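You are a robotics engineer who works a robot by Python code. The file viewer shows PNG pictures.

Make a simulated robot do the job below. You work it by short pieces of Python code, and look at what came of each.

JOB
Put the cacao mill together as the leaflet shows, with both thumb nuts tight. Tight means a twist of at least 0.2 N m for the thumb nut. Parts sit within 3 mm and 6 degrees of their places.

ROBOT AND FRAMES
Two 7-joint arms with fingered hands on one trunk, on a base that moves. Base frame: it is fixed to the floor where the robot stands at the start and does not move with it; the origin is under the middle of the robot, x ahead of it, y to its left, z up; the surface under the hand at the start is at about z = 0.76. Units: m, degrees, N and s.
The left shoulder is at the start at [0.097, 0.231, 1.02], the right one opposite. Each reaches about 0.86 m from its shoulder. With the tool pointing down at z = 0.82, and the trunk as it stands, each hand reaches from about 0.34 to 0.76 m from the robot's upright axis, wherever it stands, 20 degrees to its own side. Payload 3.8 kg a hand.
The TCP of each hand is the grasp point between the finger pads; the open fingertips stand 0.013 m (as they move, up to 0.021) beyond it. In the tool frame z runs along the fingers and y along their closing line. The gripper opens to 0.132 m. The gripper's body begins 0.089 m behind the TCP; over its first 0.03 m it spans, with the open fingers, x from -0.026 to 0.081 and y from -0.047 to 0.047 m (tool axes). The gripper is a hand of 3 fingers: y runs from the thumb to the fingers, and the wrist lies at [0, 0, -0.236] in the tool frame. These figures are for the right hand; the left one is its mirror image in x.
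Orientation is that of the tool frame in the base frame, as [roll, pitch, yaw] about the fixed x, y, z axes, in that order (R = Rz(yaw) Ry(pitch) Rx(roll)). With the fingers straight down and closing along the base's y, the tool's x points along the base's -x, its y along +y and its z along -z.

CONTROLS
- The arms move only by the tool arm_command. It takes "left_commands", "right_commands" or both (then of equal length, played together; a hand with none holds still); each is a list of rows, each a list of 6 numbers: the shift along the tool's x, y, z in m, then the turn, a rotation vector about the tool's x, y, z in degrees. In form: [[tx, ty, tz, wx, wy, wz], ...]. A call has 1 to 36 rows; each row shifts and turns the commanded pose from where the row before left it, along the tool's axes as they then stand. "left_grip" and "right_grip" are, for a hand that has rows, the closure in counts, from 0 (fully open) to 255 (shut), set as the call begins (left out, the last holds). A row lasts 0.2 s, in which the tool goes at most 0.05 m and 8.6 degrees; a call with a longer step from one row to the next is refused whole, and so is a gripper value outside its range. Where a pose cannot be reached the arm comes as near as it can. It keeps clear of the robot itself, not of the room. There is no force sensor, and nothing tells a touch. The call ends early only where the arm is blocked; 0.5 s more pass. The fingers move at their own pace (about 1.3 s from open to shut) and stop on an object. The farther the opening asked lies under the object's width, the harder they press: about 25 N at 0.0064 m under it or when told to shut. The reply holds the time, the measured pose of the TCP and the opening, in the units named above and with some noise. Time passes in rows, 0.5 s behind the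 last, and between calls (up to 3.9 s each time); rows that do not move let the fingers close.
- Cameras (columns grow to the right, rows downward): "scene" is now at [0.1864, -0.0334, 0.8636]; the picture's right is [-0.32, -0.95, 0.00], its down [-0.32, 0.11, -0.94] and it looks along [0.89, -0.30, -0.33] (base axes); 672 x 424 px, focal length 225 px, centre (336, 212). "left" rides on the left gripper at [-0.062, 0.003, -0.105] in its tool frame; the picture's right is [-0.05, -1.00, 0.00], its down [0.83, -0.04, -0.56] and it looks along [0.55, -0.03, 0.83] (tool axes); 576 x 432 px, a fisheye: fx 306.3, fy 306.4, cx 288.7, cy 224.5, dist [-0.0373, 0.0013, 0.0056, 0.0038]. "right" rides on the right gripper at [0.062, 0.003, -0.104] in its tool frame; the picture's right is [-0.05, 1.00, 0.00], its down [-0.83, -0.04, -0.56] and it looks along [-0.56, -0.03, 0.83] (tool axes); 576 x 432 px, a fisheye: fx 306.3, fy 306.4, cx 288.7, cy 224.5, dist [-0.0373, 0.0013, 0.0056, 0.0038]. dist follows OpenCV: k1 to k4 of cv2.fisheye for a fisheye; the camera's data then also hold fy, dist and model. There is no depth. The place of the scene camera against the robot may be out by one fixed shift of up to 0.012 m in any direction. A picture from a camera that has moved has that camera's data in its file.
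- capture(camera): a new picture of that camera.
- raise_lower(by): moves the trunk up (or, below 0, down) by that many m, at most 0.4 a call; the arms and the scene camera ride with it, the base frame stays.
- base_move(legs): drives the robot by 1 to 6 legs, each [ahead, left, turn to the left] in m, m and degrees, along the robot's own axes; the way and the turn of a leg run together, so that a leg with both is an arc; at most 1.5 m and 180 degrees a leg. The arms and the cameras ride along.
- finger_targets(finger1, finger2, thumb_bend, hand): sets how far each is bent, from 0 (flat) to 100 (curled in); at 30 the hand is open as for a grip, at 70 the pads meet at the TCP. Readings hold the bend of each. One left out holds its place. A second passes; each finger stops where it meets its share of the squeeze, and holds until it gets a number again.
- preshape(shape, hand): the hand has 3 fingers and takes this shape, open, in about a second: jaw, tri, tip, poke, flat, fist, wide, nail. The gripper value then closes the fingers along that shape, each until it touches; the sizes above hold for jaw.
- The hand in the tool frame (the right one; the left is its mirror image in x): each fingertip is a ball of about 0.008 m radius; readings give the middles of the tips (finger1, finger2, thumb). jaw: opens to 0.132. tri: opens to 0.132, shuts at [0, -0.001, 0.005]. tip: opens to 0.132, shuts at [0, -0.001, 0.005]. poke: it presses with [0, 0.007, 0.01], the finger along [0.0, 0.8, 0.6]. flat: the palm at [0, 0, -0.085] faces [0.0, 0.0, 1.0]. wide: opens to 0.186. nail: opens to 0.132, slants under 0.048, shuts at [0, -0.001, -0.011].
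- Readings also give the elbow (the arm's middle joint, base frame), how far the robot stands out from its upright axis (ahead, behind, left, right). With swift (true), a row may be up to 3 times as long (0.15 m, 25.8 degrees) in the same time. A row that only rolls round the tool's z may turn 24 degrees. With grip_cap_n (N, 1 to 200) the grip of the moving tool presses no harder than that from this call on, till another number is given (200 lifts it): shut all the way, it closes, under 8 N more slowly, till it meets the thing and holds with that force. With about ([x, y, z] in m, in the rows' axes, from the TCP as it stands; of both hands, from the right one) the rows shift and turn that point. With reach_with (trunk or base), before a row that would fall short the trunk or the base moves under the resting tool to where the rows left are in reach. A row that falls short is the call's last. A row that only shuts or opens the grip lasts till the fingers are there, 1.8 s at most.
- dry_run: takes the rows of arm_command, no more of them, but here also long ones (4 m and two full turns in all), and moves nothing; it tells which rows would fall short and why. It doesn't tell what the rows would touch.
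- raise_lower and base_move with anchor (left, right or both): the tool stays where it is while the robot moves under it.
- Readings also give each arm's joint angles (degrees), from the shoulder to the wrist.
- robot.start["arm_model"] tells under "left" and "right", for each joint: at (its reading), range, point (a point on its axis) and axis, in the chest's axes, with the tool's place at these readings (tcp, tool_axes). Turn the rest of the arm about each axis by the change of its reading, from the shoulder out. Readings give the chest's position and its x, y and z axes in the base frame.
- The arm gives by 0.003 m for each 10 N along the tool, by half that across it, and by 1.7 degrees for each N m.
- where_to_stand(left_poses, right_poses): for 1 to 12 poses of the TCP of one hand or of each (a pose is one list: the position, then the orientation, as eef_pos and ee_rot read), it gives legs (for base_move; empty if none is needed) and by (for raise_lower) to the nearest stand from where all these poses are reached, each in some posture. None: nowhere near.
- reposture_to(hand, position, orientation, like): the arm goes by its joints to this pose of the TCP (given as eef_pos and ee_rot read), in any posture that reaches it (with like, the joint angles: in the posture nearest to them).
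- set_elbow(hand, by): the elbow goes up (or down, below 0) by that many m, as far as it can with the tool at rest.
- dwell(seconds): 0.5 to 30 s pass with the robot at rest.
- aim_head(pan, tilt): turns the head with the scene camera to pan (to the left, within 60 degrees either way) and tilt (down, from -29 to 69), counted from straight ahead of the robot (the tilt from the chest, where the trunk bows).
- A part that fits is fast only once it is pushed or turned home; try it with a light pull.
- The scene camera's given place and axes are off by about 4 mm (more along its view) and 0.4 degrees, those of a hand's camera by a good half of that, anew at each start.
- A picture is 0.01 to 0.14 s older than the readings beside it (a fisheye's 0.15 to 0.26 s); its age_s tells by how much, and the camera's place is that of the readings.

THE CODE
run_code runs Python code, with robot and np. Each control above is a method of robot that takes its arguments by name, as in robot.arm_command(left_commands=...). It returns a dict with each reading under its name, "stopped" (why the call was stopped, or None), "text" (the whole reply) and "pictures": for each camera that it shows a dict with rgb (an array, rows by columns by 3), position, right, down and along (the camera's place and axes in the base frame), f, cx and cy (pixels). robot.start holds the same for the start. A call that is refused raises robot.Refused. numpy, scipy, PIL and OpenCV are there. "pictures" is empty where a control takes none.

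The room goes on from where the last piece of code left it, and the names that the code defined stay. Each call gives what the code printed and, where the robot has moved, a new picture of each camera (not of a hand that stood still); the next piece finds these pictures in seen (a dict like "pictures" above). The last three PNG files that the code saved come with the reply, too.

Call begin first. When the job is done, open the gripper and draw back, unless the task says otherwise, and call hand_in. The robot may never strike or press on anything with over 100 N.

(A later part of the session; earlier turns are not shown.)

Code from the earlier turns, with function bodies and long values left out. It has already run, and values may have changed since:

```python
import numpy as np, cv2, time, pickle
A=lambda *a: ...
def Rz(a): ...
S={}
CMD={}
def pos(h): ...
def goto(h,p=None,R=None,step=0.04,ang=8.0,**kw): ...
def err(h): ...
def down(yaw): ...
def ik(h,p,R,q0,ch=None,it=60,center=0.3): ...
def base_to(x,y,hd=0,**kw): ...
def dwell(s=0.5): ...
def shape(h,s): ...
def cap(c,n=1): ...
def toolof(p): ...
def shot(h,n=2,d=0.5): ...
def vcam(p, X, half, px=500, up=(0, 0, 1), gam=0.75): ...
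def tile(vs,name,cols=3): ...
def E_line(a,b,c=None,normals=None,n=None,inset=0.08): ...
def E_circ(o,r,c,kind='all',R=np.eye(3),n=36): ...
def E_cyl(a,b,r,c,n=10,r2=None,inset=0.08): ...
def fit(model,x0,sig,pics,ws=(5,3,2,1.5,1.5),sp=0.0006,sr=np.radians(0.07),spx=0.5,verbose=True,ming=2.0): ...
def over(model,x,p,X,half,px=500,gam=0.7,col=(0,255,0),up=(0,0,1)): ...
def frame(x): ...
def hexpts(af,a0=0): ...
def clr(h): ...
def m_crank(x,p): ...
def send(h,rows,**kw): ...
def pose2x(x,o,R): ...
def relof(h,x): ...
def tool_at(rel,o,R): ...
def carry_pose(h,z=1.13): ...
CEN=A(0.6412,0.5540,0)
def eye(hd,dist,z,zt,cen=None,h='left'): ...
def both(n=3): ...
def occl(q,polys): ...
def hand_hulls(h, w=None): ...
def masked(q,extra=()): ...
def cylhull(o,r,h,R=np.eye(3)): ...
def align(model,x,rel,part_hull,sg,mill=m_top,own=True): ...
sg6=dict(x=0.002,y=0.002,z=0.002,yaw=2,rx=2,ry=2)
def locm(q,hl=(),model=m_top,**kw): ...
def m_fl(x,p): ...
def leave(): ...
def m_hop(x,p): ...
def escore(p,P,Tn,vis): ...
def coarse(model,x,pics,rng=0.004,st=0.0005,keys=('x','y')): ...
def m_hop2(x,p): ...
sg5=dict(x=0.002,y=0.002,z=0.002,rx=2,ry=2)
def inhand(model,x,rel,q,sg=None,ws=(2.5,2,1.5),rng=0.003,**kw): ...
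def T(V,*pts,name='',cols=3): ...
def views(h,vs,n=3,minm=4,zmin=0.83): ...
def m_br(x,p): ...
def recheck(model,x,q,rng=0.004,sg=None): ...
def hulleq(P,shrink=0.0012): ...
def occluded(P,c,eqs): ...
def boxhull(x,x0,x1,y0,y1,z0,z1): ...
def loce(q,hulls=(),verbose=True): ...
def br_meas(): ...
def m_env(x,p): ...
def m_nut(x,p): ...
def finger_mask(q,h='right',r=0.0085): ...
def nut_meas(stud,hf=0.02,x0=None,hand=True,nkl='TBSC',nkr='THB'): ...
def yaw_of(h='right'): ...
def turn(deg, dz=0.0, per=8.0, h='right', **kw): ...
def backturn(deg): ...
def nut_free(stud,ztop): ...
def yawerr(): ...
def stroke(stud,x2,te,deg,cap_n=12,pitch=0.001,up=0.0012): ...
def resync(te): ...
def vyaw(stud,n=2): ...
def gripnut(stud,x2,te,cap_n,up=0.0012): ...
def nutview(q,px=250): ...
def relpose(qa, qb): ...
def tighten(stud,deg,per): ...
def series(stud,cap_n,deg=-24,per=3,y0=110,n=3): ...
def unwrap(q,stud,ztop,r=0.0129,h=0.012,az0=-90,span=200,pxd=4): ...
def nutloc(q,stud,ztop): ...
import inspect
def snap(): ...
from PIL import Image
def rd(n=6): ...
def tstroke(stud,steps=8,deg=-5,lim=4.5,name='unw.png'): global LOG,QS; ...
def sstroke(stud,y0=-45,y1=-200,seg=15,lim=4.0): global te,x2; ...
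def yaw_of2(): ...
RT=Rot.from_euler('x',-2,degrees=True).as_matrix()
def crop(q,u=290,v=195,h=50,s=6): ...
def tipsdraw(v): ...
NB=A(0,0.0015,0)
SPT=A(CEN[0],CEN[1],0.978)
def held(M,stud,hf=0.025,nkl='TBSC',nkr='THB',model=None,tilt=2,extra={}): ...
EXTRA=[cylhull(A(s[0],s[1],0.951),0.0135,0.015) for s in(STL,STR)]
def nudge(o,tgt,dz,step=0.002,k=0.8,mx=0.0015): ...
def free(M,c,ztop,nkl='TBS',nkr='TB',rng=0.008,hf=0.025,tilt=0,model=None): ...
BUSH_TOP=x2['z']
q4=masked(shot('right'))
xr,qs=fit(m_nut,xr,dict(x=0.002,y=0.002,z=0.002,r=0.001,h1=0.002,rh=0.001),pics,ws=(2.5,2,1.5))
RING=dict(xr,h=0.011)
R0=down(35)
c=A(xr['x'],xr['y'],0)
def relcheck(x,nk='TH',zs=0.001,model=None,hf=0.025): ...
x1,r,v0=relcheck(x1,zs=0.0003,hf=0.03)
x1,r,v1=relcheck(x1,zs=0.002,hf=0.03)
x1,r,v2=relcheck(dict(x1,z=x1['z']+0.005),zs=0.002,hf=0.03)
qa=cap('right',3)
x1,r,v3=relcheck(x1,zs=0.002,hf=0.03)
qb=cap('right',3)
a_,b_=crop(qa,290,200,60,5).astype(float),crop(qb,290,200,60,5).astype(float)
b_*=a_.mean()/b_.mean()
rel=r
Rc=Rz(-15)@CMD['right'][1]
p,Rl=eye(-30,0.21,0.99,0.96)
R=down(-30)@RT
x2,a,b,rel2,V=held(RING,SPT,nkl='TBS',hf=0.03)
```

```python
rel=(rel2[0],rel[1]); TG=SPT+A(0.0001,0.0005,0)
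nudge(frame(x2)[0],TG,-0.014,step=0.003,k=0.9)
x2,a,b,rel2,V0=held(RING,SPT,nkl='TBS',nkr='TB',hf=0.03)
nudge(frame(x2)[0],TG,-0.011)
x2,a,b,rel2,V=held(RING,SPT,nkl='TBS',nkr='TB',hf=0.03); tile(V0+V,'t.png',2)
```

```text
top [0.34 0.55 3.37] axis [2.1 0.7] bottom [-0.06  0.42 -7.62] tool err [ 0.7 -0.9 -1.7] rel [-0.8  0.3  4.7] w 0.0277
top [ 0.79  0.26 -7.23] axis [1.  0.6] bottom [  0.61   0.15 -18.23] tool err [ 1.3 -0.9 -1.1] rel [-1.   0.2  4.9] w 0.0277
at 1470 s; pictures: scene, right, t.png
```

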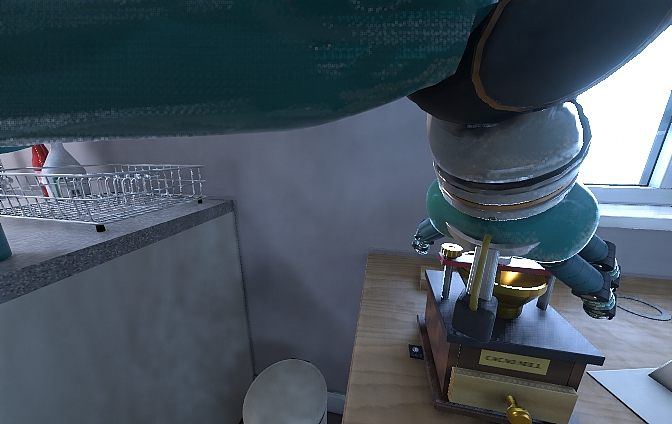

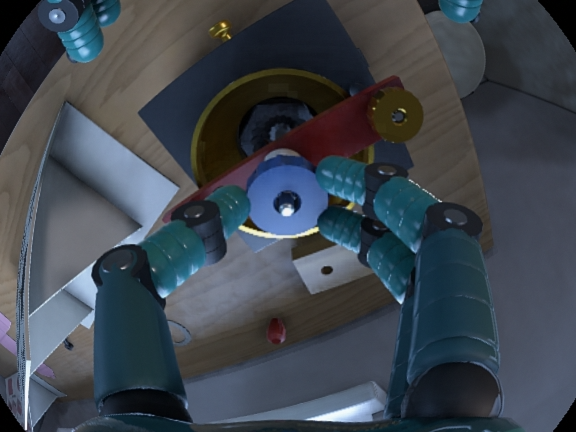

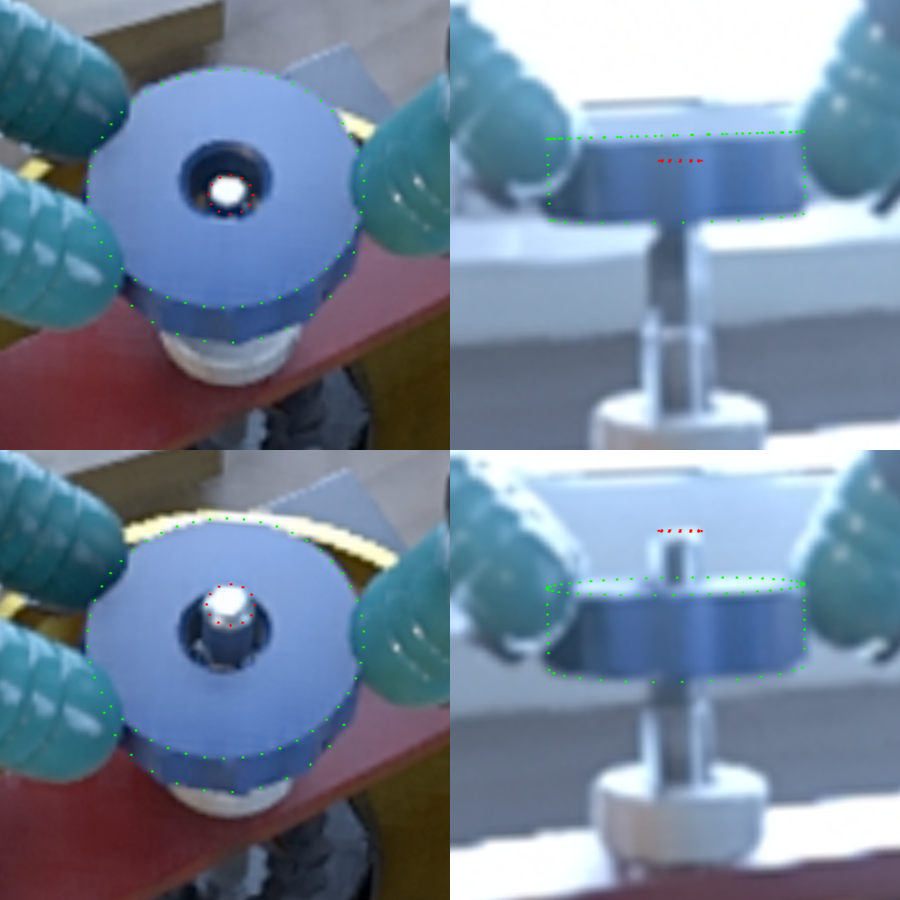

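```python
nudge(frame(x2)[0],TG,-0.009)
x2,a,b,rel2,V0=held(RING,SPT,nkl='TBS',nkr='TB',hf=0.03)
nudge(frame(x2)[0],TG,(BUSH_TOP+0.011-0.002)-x2['z'],step=0.0015)
x2,a,b,rel2,V=held(RING,SPT,nkl='TBS',nkr='TB',hf=0.03); tile(V0+V,'t.png',2); print((x2['z']-BUSH_TOP)*1000)
```

```text
top [ -0.28   0.27 -15.34] axis [-0.1  0.9] bottom [ -0.26   0.09 -26.33] tool err [ 0.9 -1.3 -0.7] rel [-0.8  0.4  4.4] w 0.028
top [ -0.7    0.46 -22.44] axis [-1.   0.7] bottom [ -0.5    0.31 -33.43] tool err [ 0.2 -1.2  0.4] rel [-0.8  0.3  3.7] w 0.0282
10.807341473277777
at 1475 s; pictures: scene, right, t.png
```

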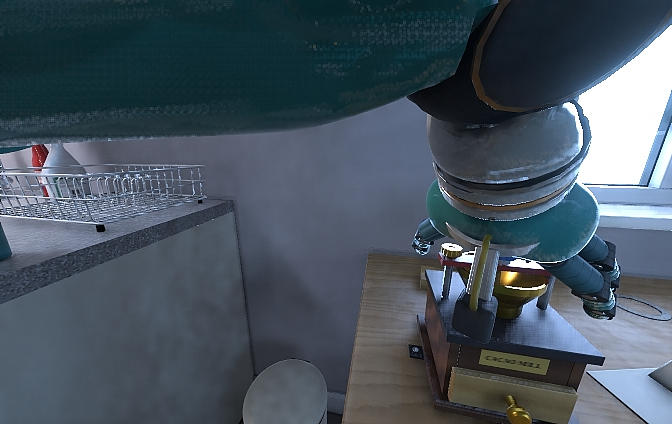

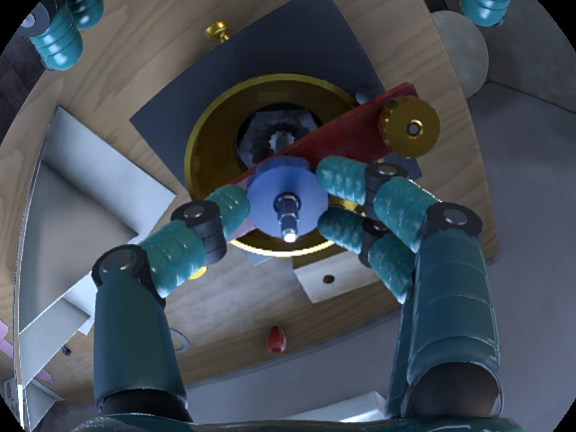

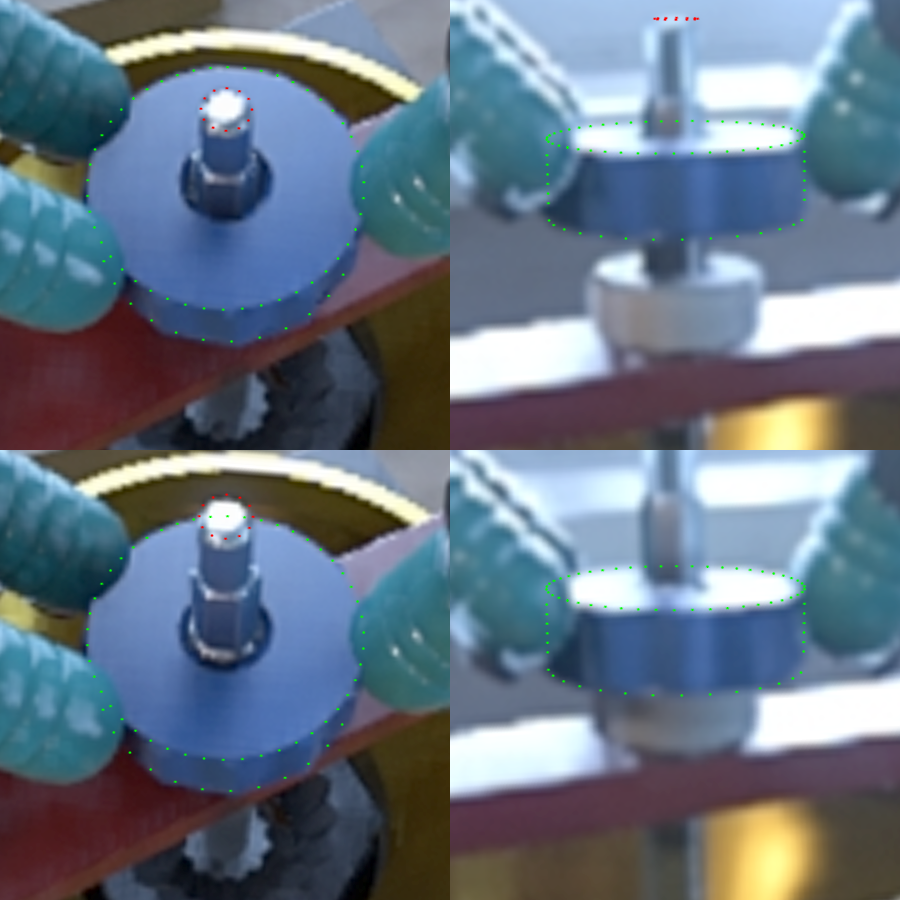

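```python
goto('right',CMD['right'][0]+A(0.0003,0,-0.003),step=0.001); dwell(0.5)
x2,a,b,rel2,V0=held(RING,SPT,nkl='TBS',nkr='TB',hf=0.03)
goto('right',CMD['right'][0]+A(0,0,0.0035),step=0.001)
send('right',[[0]*6]*3,grip=175,grip_cap_n=5); goto('right',CMD['right'][0]+A(0,0,0.012),step=0.004); dwell(0.5)
x2,te,V=free(RING,CEN,x2['z'],rng=0.002,hf=0.03); RING_TOP=x2['z']; resync(te)
EXTRA.append(cylhull(A(CEN[0],CEN[1],RING_TOP),0.018,0.02))
HV=[]
HV.append(loce(cap('right',4),EXTRA,False))
goto('right',CMD['right'][0]+A(0,0,0.025),step=0.01)
for yw in(0,-60):
    goto('right',A(CEN[0],CEN[1],0.995)+down(yw)@A(0.01,0,0),down(yw)); dwell(0.5); HV.append(loce(cap('right',4),EXTRA,False))
HV.append(loce(cap('left',4),EXTRA,False))
tile([vcam(q,A(CEN[0],CEN[1],0.965),0.016,450) for q in HV],'h.png',4); tile(V0+V,'t.png',2)
```

```text
top [ -0.77   0.59 -22.38] axis [-1.   0.4] bottom [ -0.58   0.52 -33.37] tool err [ 0.1 -0.8  2.1] rel [-0.7  0.   2.4] w 0.0292
top 20.41 mm over the bridge [-0.6  0.3] tilt 0.0 0.0 tool err [ 0.7 -1.2 -0.8]
at 1487 s; pictures: scene, right, h.png, t.png
```

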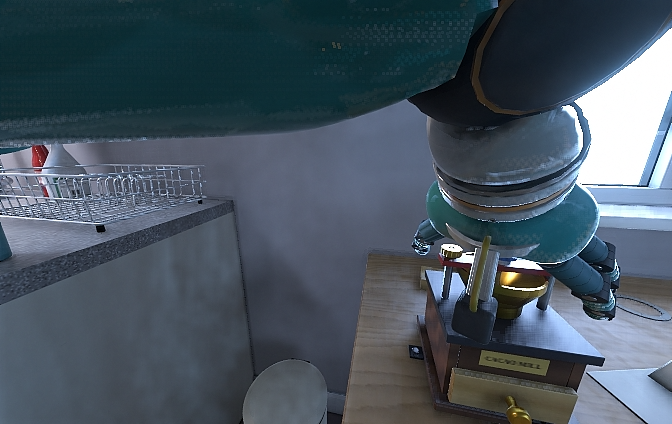

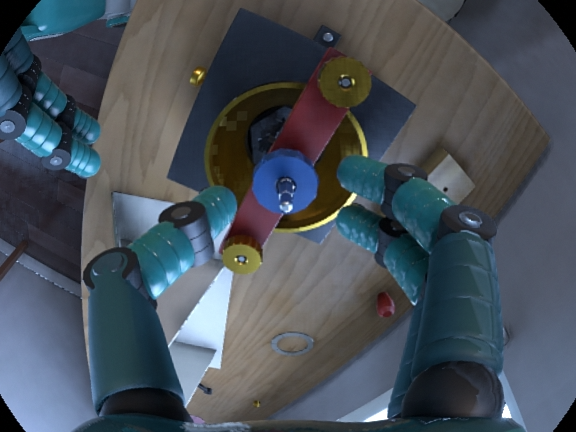

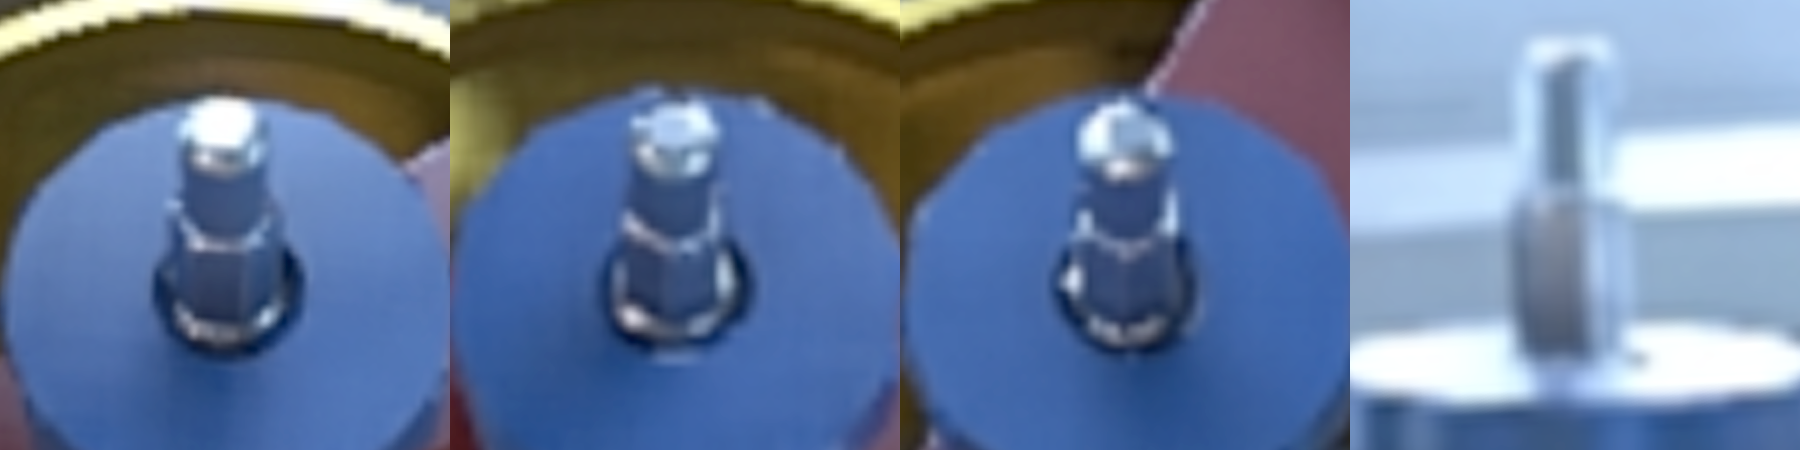

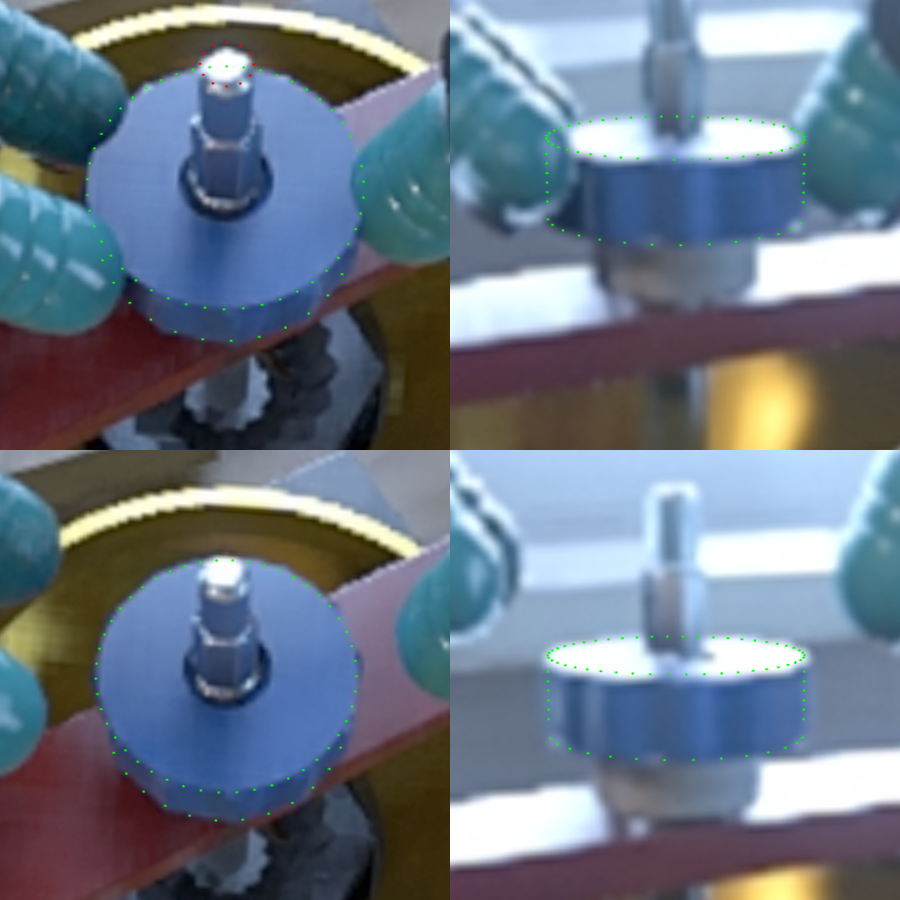

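```python
goto('right',A(CEN[0],CEN[1],1.03),down(0)); leave()
base_to(0.10,0.50,24); base_to(0.10,-0.02,22); base_to(0.19,-0.02,22); print(S['robot x, y, heading'],S['stopped'])
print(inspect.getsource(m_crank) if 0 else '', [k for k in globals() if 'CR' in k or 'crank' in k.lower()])
goto('right',A(0.76,-0.17,1.05),down(0),grip=150); goto('right',A(0.76,-0.15,0.90),step=0.03); print(clr('right'),S['right_joint angles'])
q1=masked(shot('right')); tile([vcam(q1,A(0.733,-0.125,0.77),0.06,900)],'t.png',1)
```

```text
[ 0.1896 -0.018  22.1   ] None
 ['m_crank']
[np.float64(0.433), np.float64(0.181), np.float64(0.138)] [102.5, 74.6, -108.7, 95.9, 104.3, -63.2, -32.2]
at 1509 s; pictures: scene, right, left, t.png
```

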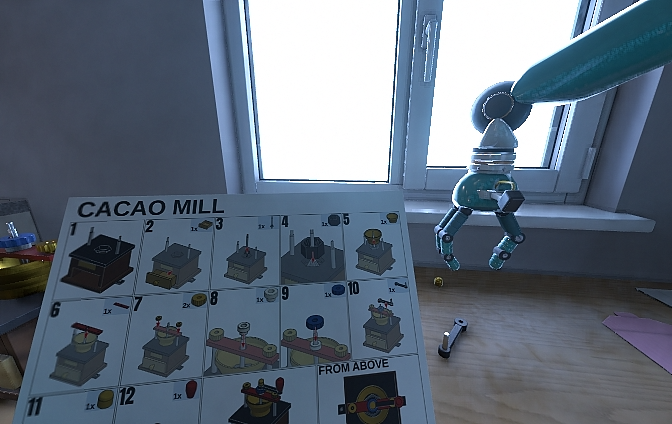

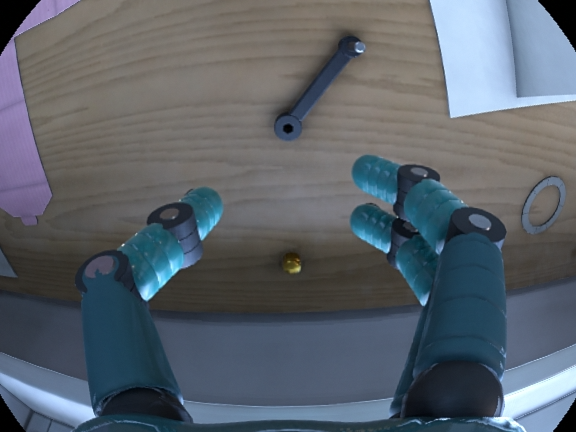

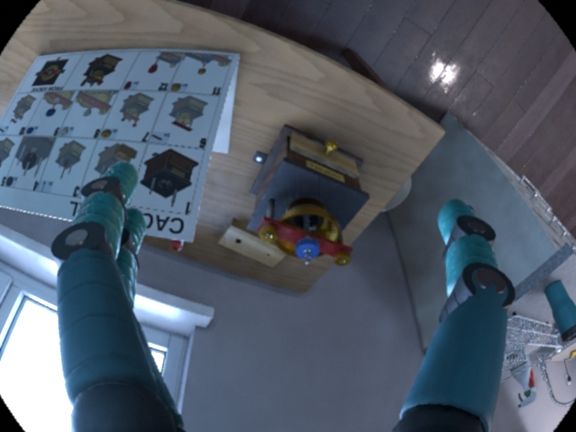

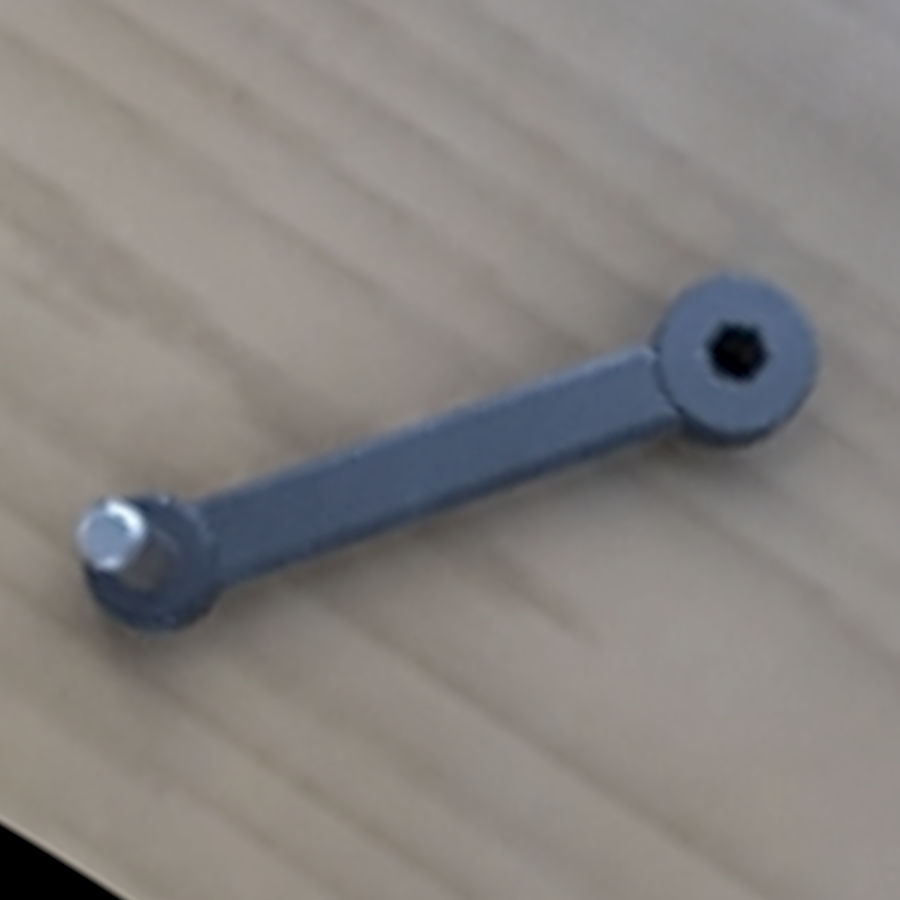

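```python
CC=A(0.733,-0.125,0.77)
goto('right',A(0.72,-0.19,0.88),down(30))
vs=views('right',[(A(0.63,-0.26,0.865),52.7,28)],zmin=0.785); print(clr('right'))
goto('right',A(0.72,-0.17,0.86),down(30)); goto('right',A(0.74,-0.13,0.83),down(-37.3)); q2=masked(shot('right')); print(clr('right'))
goto('right',A(0.765,-0.15,0.82)); q3=masked(shot('right'))
tile([vcam(q,CC,0.06,900) for q in vs+[q2]],'t.png',2)
```

```text
skip [ 0.63  -0.26   0.865] [ 0.6953 -0.1793  0.8026] 0.0 24 0.783
[np.float64(0.461), np.float64(0.198), np.float64(0.17)]
[np.float64(0.4), np.float64(0.122), np.float64(0.113)]
at 1515 s; pictures: scene, right, t.png
```

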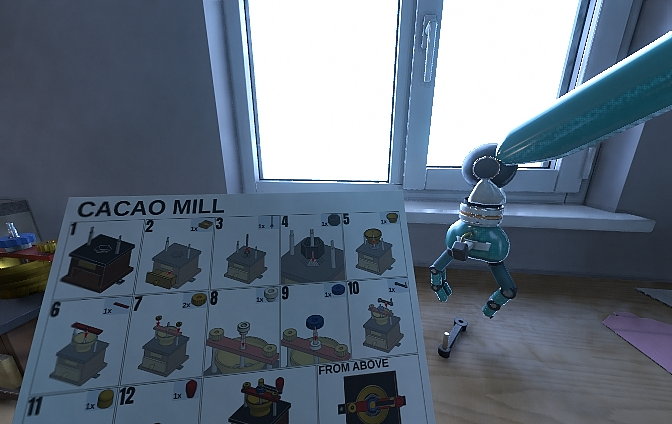

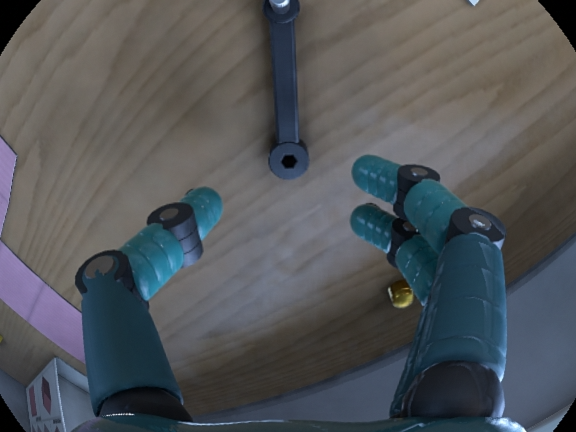

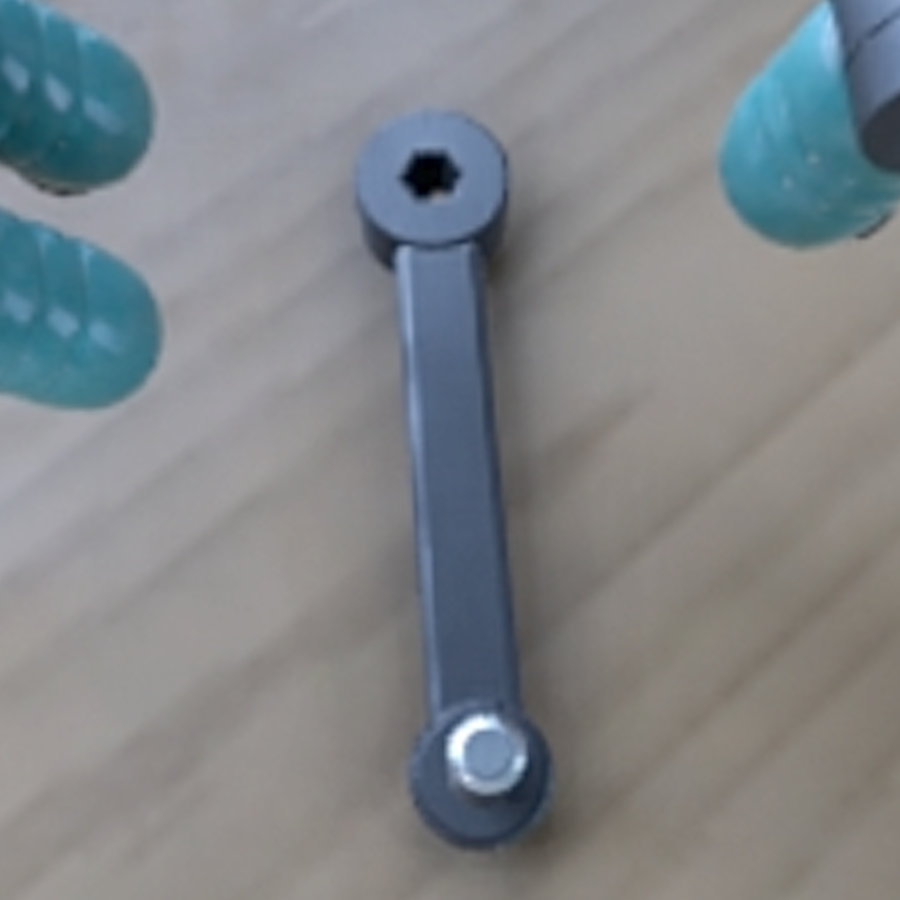

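```python
goto('right',A(0.72,-0.17,0.86),down(30))
vs=views('right',[(A(0.632,-0.258,0.873),52.7,28)],zmin=0.785); print(clr('right'))
q4=vs[0]; sc=cap('scene',4)
tile([vcam(q4,CC,0.055,900),vcam(sc,CC,0.055,900)],'t.png',2)
```

```text
[np.float64(0.48), np.float64(0.253), np.float64(0.164)]
at 1519 s; pictures: scene, right, t.png
```

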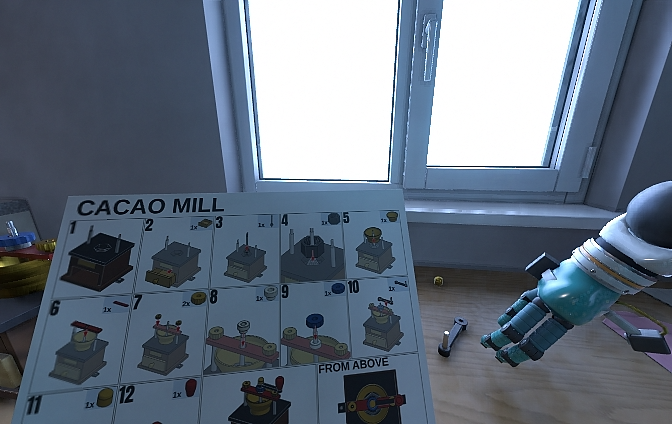

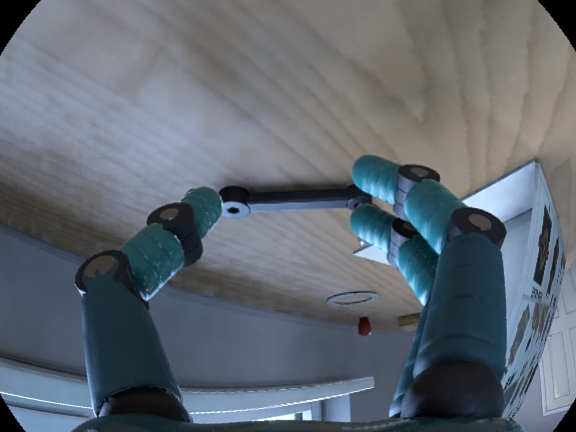

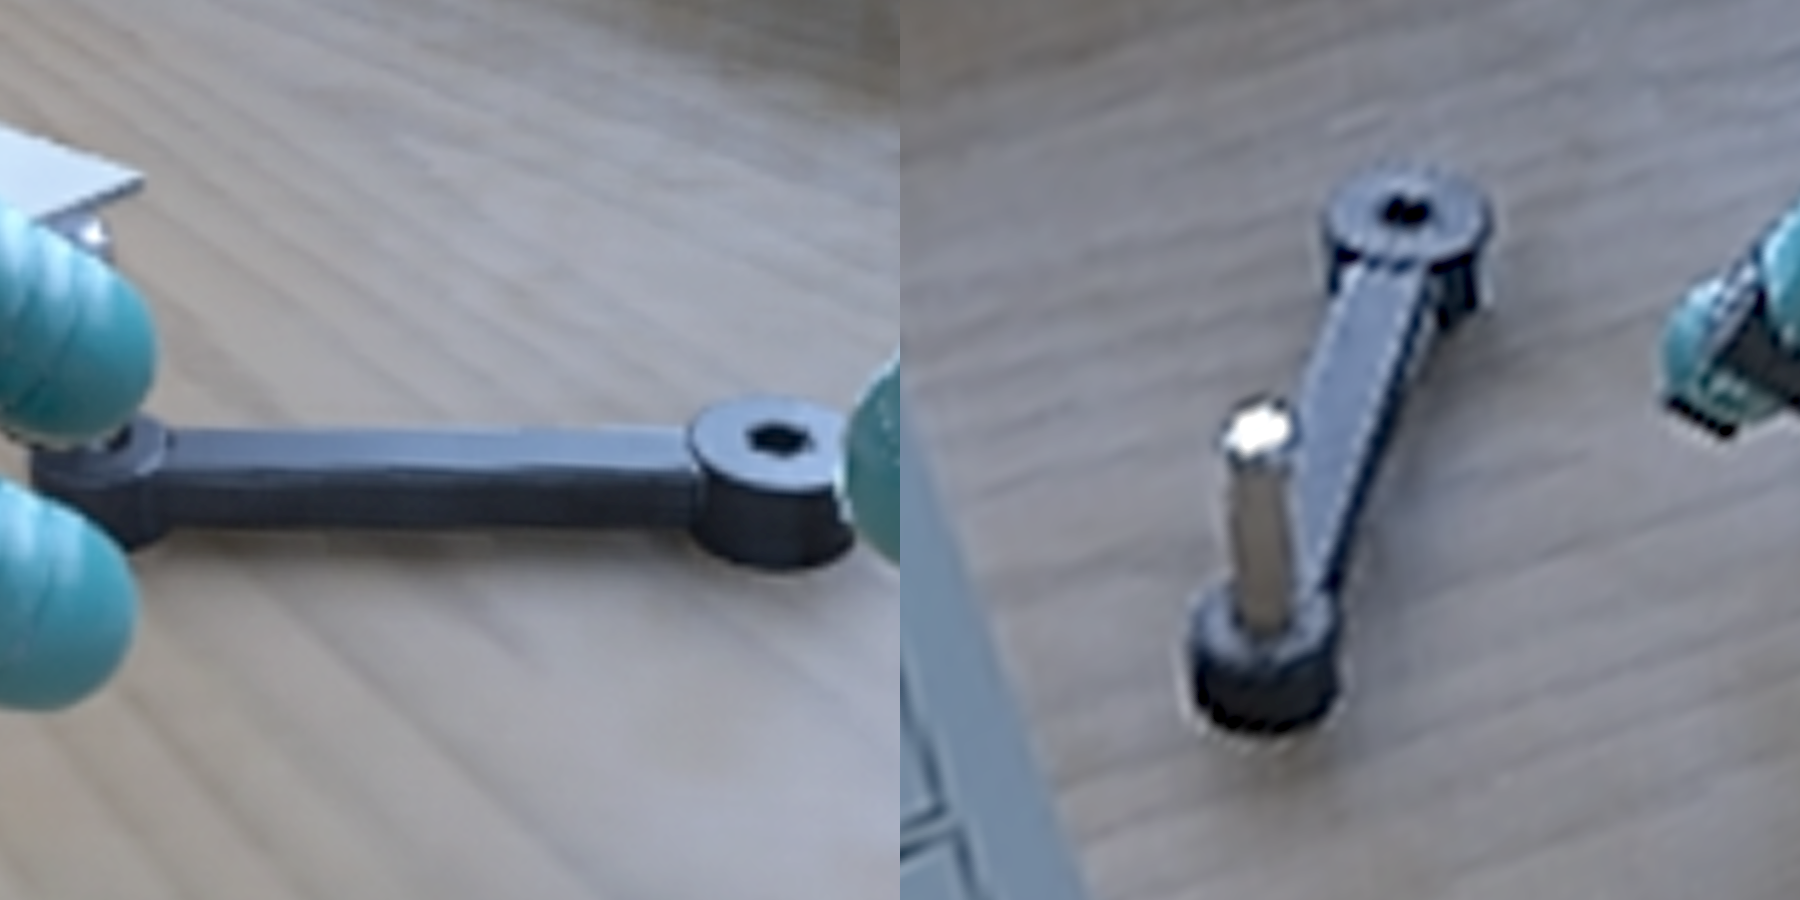

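```python
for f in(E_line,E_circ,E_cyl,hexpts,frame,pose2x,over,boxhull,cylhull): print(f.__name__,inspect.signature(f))
print(frame(dict(x=0,y=0,z=0,yaw=90,rx=10,ry=0))[1],sg5,sg6)
e=E_line(A(0,0,0),A(1,0,0),5); print([np.shape(v) for v in e])
e=E_circ(A(0,0,0),0.01,A(0,-1,1),'near',np.eye(3),8); print(e)
```

```text
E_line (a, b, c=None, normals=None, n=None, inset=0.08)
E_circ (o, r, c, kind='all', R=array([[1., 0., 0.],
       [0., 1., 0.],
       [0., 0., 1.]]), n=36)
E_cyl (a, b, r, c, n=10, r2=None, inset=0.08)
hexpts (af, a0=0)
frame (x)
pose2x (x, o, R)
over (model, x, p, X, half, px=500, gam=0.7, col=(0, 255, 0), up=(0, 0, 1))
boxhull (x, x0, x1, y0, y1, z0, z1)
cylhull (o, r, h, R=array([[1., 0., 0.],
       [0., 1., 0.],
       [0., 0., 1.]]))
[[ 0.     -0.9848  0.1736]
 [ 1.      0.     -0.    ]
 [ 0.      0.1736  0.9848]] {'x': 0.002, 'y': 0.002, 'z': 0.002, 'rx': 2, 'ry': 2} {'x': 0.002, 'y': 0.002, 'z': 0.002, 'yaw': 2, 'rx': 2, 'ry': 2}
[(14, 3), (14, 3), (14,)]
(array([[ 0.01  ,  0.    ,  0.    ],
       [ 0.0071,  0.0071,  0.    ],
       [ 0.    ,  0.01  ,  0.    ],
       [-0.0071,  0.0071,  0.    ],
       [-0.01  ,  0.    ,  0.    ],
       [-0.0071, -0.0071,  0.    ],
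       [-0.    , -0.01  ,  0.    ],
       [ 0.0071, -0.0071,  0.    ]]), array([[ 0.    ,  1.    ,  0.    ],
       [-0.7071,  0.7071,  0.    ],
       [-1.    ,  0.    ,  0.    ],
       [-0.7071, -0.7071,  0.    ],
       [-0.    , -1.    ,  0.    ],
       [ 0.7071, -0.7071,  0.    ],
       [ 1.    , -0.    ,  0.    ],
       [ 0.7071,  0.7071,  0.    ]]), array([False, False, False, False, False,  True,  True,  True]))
at 1519 s; pictures: none, as the robot has not moved
```

```python
def seg_e(a,b,n):
    t=np.linspace(0,1,n)[:,None]; d=(b-a)/np.linalg.norm(b-a); return (a+(b-a)*t,np.tile(d,(n,1)),np.ones(n,bool))
def m_ck(x,p):
    c=p['position']; o,R=frame(x); W=lambda *a:o+R@A(*a); k=p.get('nk','TBSHAEP'); es=[]; cl=R.T@(c-o)
    def cut(e,f):
        Pl=(e[0]-o)@R; return (e[0],e[1],e[2]&f(Pl))
    L=x['L']
    if 'T' in k: es.append(E_circ(o,x['r'],c,'all',R,40))
    if 'B' in k: es.append(cut(E_circ(W(0,0,-x['h']),x['r'],c,'near',R,40),lambda P:(P[:,0]<0.003)|((np.abs(P[:,1])>0.0075)&(P[:,1]*cl[1]>0))))
    if 'S' in k: es+=[cut(e,lambda P:P[:,0]<0.006) for e in E_cyl(o,W(0,0,-x['h']),x['r'],c,5,inset=0.2)]
    if 'H' in k:
        hp=[W(x['af']/np.sqrt(3)*np.cos(a),x['af']/np.sqrt(3)*np.sin(a),0) for a in np.radians(30+x['ha']+60*np.arange(7))]
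        es+=[seg_e(hp[i]*0.7+hp[i+1]*0.3,hp[i]*0.3+hp[i+1]*0.7,2) for i in range(6)]
    if 'A' in k:
        for s in(-1,1):
            near=p.setdefault('near%d'%s,bool(s*cl[1]>x['w']+0.004))
            z=-x['d']-x['t']+0.0004 if near else -x['d']-0.0004
            es.append(seg_e(W(0.015,s*(x['w']-0.0002),z),W(L-0.014,s*(x['w']-0.0002),z),16))
    if 'E' in k:
        es.append(cut(E_circ(W(L,0,-x['h']),x['r2'],c,'near',R,30),lambda P:(P[:,0]>L-0.003)))
        es+=[cut(e,lambda P:P[:,0]>L-0.004) for e in E_cyl(W(L,0,-x['d2']),W(L,0,-x['h']),x['r2'],c,4,inset=0.2)]
    if 'F' in k: es.append(cut(E_circ(W(L,0,-x['d2']),x['r2'],c,'all',R,30),lambda P:(P[:,0]>L-0.005)))
    if 'P' in k: es.append(E_circ(W(L,0,x['pz']-0.0008),x['rp'],c,'all',R,16))
    if 'Q' in k: es+=E_cyl(W(L,0,0.003),W(L,0,x['pz']-0.003),x['rp'],c,8)
    return es
CK=dict(x=0.7648,y=-0.1495,z=0.7725,yaw=142.7,rx=0,ry=0,r=0.011,h=0.012,af=0.0075,ha=0,L=0.081,w=0.006,d=0.002,t=0.008,r2=0.009,d2=0.001,pz=0.025,rp=0.0036)
pics=[q1,q2,q3,q4]
for q,k in zip(pics,['THAFP','THAFP','THA','TBA']): q['nk']=k
x0=coarse(m_ck,CK,[q1,q2],0.004,0.0005)
xc,qs=fit(m_ck,x0,dict(x=0.003,y=0.003,z=0.003,yaw=2,r=0.001,h=0.002,af=0.001,ha=5,L=0.002,w=0.001,d=0.001,t=0.001,r2=0.001,d2=0.001,pz=0.004,rp=0.0005),pics,ws=(3,2.5,2,1.5))
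tile([over(m_ck,xc,q,CC,0.056,800) for q in qs],'t.png',2)
```

```text
x=0.7642(0.0004) y=-0.1497(0.0003) z=0.7724(0.0007) yaw=142.3999(0.0642) r=0.0107(0.0001) h=0.0121(0.0002) af=0.0072(0.0001) ha=0.8956(3.2128) L=0.0825(0.0003) w=0.0060(0.0000) d=0.0020(0.0002) t=0.0079(0.0002) r2=0.0090(0.0001) d2=0.0020(0.0007) pz=0.0269(0.0007) rp=0.0039(0.0001)
  views: ['119/0.26', '119/0.27', '84/0.36', '61/0.25'] dpos mm [0.5 0.5 0.6 0.6]
at 1519 s; pictures: t.png
```

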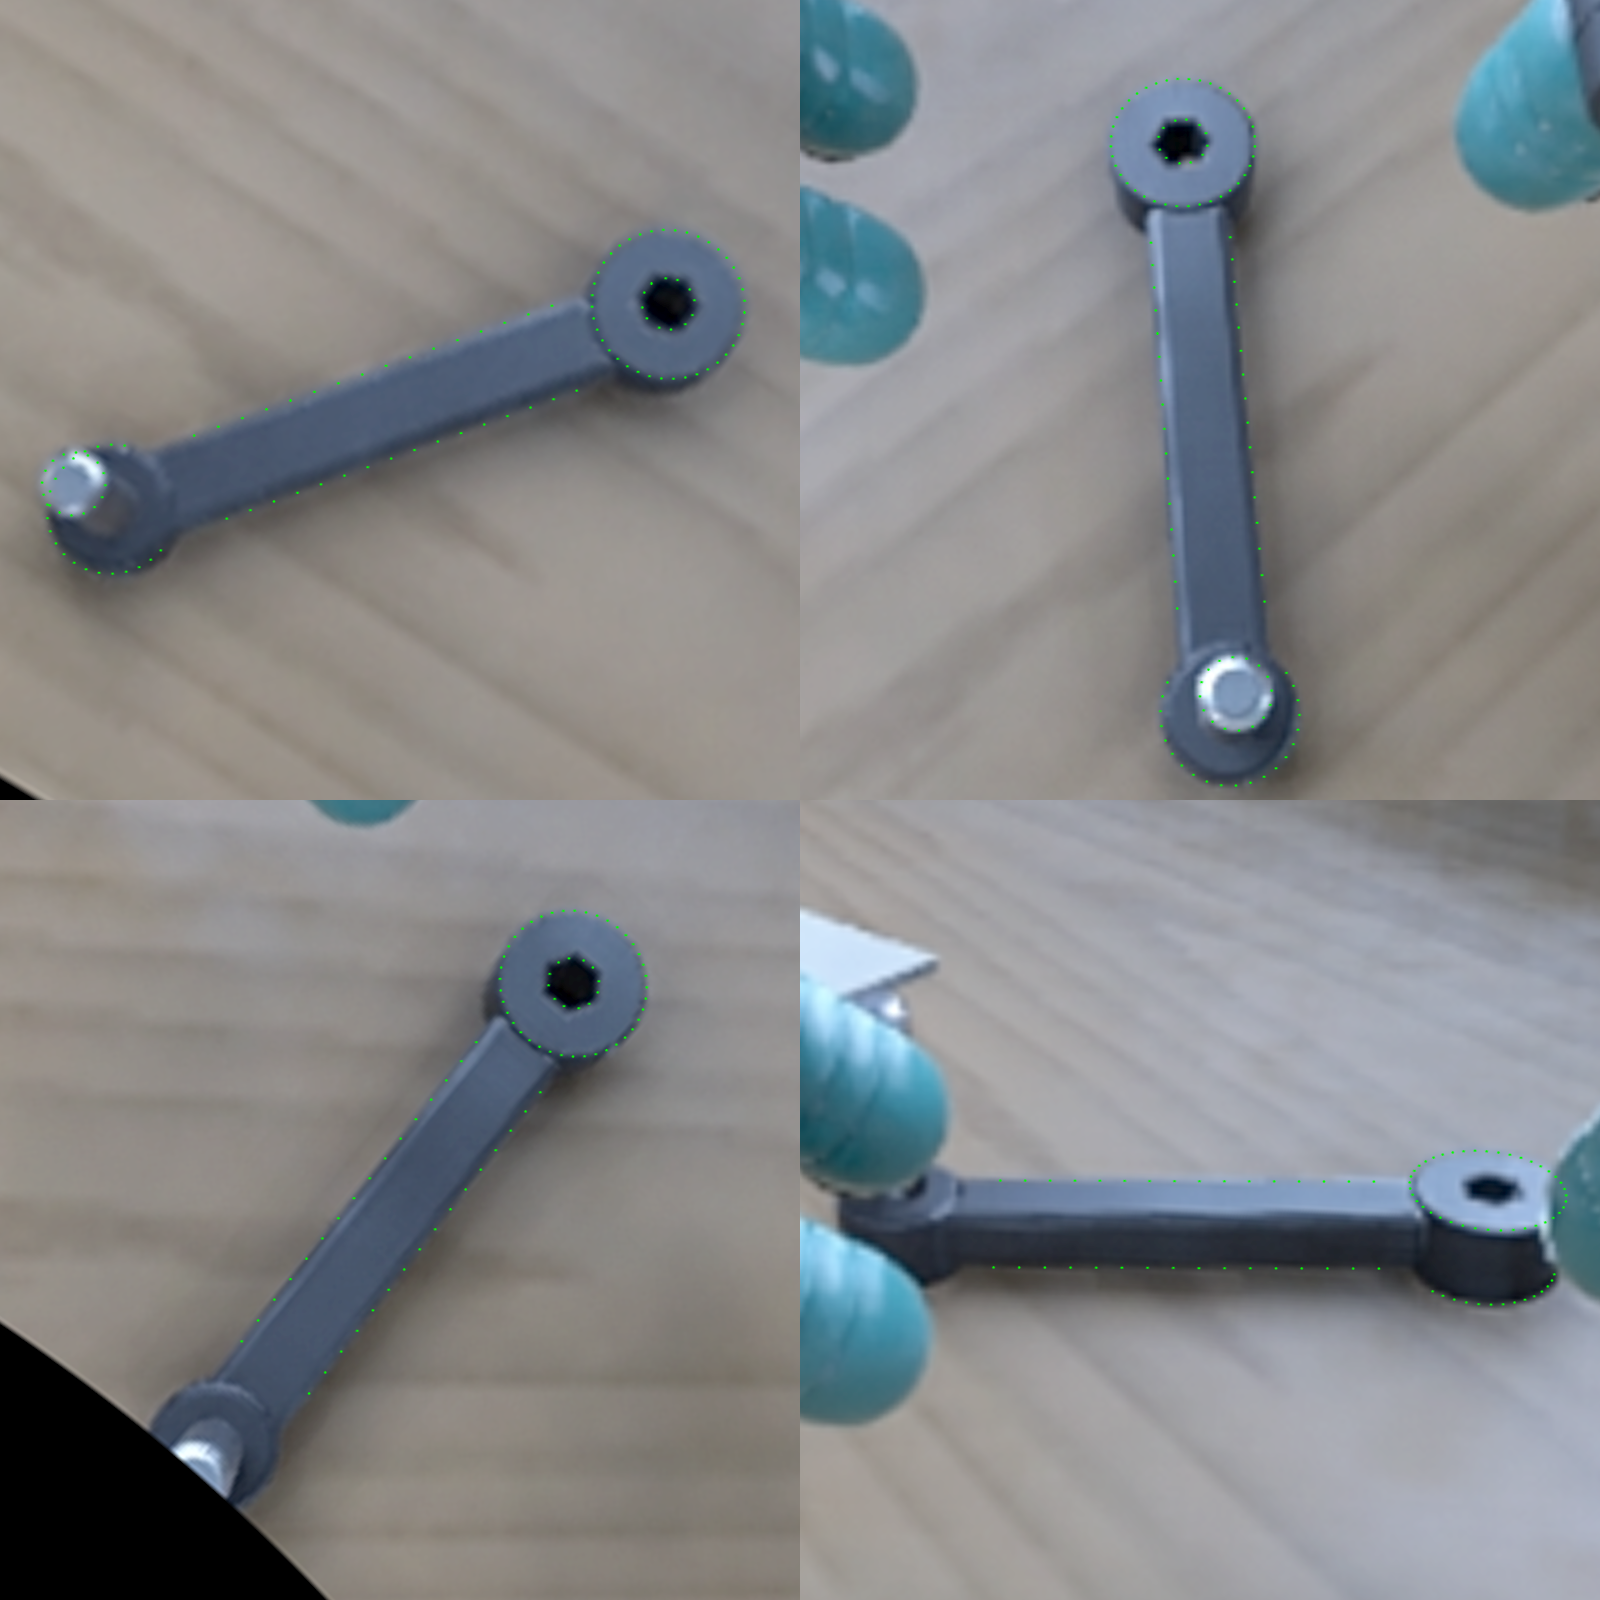

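```python
CK=dict(xc,ha=0,r=0.0108); o,Rk=frame(CK)
G=o+Rk@A(0.034,0,0)
goto('right',A(0.72,-0.17,0.87),down(40)); 
q=np.array(S['right_joint angles']); print(q)
for yw in(60,90,120,142.4):
    q,e,m,el=ik('right',A(G[0],G[1],0.76),down(yw),q); print(yw,np.round(q),round(e,4),round(m),el)
print([ (j['range']) for j in robot.start['arm_model']['right']['joints']] if 'joints' in robot.start['arm_model']['right'] else robot.start['arm_model']['right'].keys())
```

```text
[  99.4   78.2 -111.2  105.2   98.   -57.9  -66. ]
60 [ 66.  64. -77.  91.  80. -67. -85.] 0.0 48 [ 0.5968 -0.3624  1.1196]
90 [  66.   63.  -77.   91.   80.  -67. -115.] 0.0 48 [ 0.5963 -0.3628  1.1182]
120 [  68.   64.  -81.   91.   82.  -64. -145.] 0.0 27 [ 0.6    -0.3594  1.1285]
142.4 [  71.   64.  -86.   91.   83.  -62. -167.] 0.0 5 [ 0.6035 -0.3554  1.1386]
dict_keys(['at', 'range', 'point', 'axis', 'slides', 'tcp', 'tool_axes'])
at 1520 s; pictures: scene, right
```

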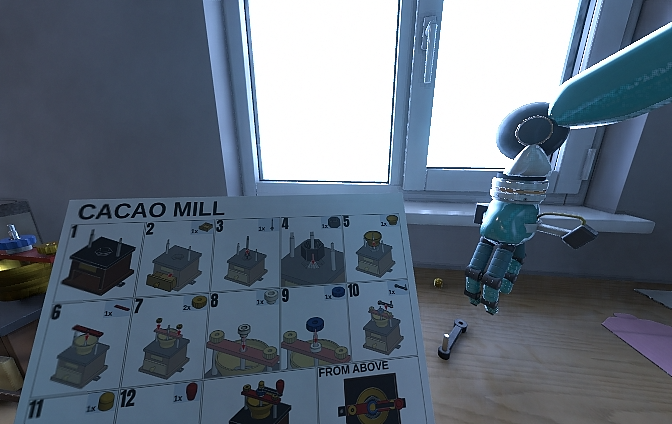

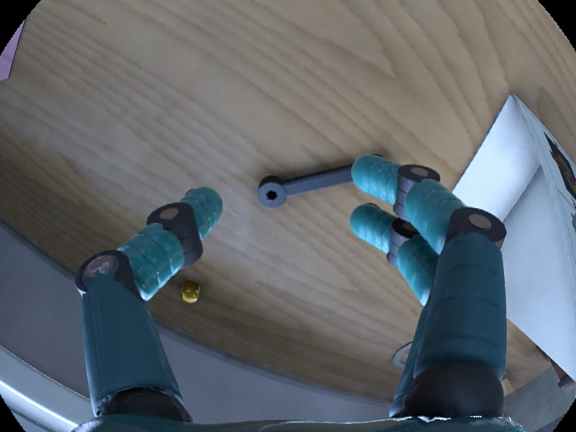

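```python
base_to(0.19,-0.08,22); print(S['robot x, y, heading'])
shape('right','nail'); send('right',[[0]*6]*4,grip=208,grip_cap_n=12)
YW=CK['yaw']; R0=down(YW); R=R0@RT
goto('right',A(G[0]+0.01,G[1]-0.02,0.86),down(90)); goto('right',A(G[0],G[1],0.83),R); print(S['right_joint angles'],clr('right'))
goto('right',A(G[0],G[1],0.785),R,step=0.015); dwell(0.5)
def ckcheck(x,nk='THA',sg=None,hf=0.055,px=600,cen=0.035):
    q=masked(cap('right',2)); q['nk']=nk; tealmask(q)
    x1=coarse(m_ck,x,[q],0.003,0.0005)
    x1,qs=fit(m_ck,x1,sg or dict(x=0.003,y=0.003,z=0.0005,yaw=2),[q],ws=(2.5,2,1.5),sp=0,sr=0,verbose=False)
    pt,Rt=toolof(q); o,Ro=frame(x1); r=Rt.T@(o-pt); Rr=Rt.T@Ro
    print('hub in tool',np.round(r*1000,1),'arm dir',np.round(np.degrees(Rr[1:,0]),1),'at',o,'yaw %.1f rx %.1f ry %.1f'%(x1['yaw'],x1['rx'],x1['ry']),'err',np.round(err('right')[0],1),'w',S['right_width'])
    return x1,(r,Rr),over(m_ck,x1,q,o+Ro@A(cen,0,0),hf,px)
def tealmask(q):
    im=q['rgb'].astype(float)+2; t=(im[...,1]>1.45*im[...,0])&(im[...,1]>0.78*im[...,2])
    t=cv2.morphologyEx(t.astype(np.uint8),cv2.MORPH_OPEN,np.ones((3,3),np.uint8))
    q['mask']=(255*(cv2.dilate(t,np.ones((7,7),np.uint8))==0)).astype(np.uint8); return q
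x1,r,v=ckcheck(CK); tile([v],'t.png',1); print(S['right_joint angles'],clr('right'),S['right_fingertips'])
```

```text
[ 0.1884 -0.0813 22.1   ]
[93.2, 58.2, -103.7, 89.7, 98.4, -61.5, -163.1] [np.float64(0.398), np.float64(0.114), np.float64(0.106)]
hub in tool [36.3  0.8 12.9] arm dir [0.5 0.1] at [ 0.7649 -0.1501  0.7733] yaw 142.8 rx 0.0 ry 0.0 err [-0.9  2.   1. ] w 0.0234
[88.4, 54.8, -103.9, 85.9, 95.8, -58.2, -163.0] [np.float64(0.372), np.float64(0.105), np.float64(0.105)] [[0.0117, 0.0206, -0.0104], [-0.0119, 0.0199, -0.0107], [0.0001, -0.0215, -0.0124]]
at 1531 s; pictures: scene, right, left, t.png
```

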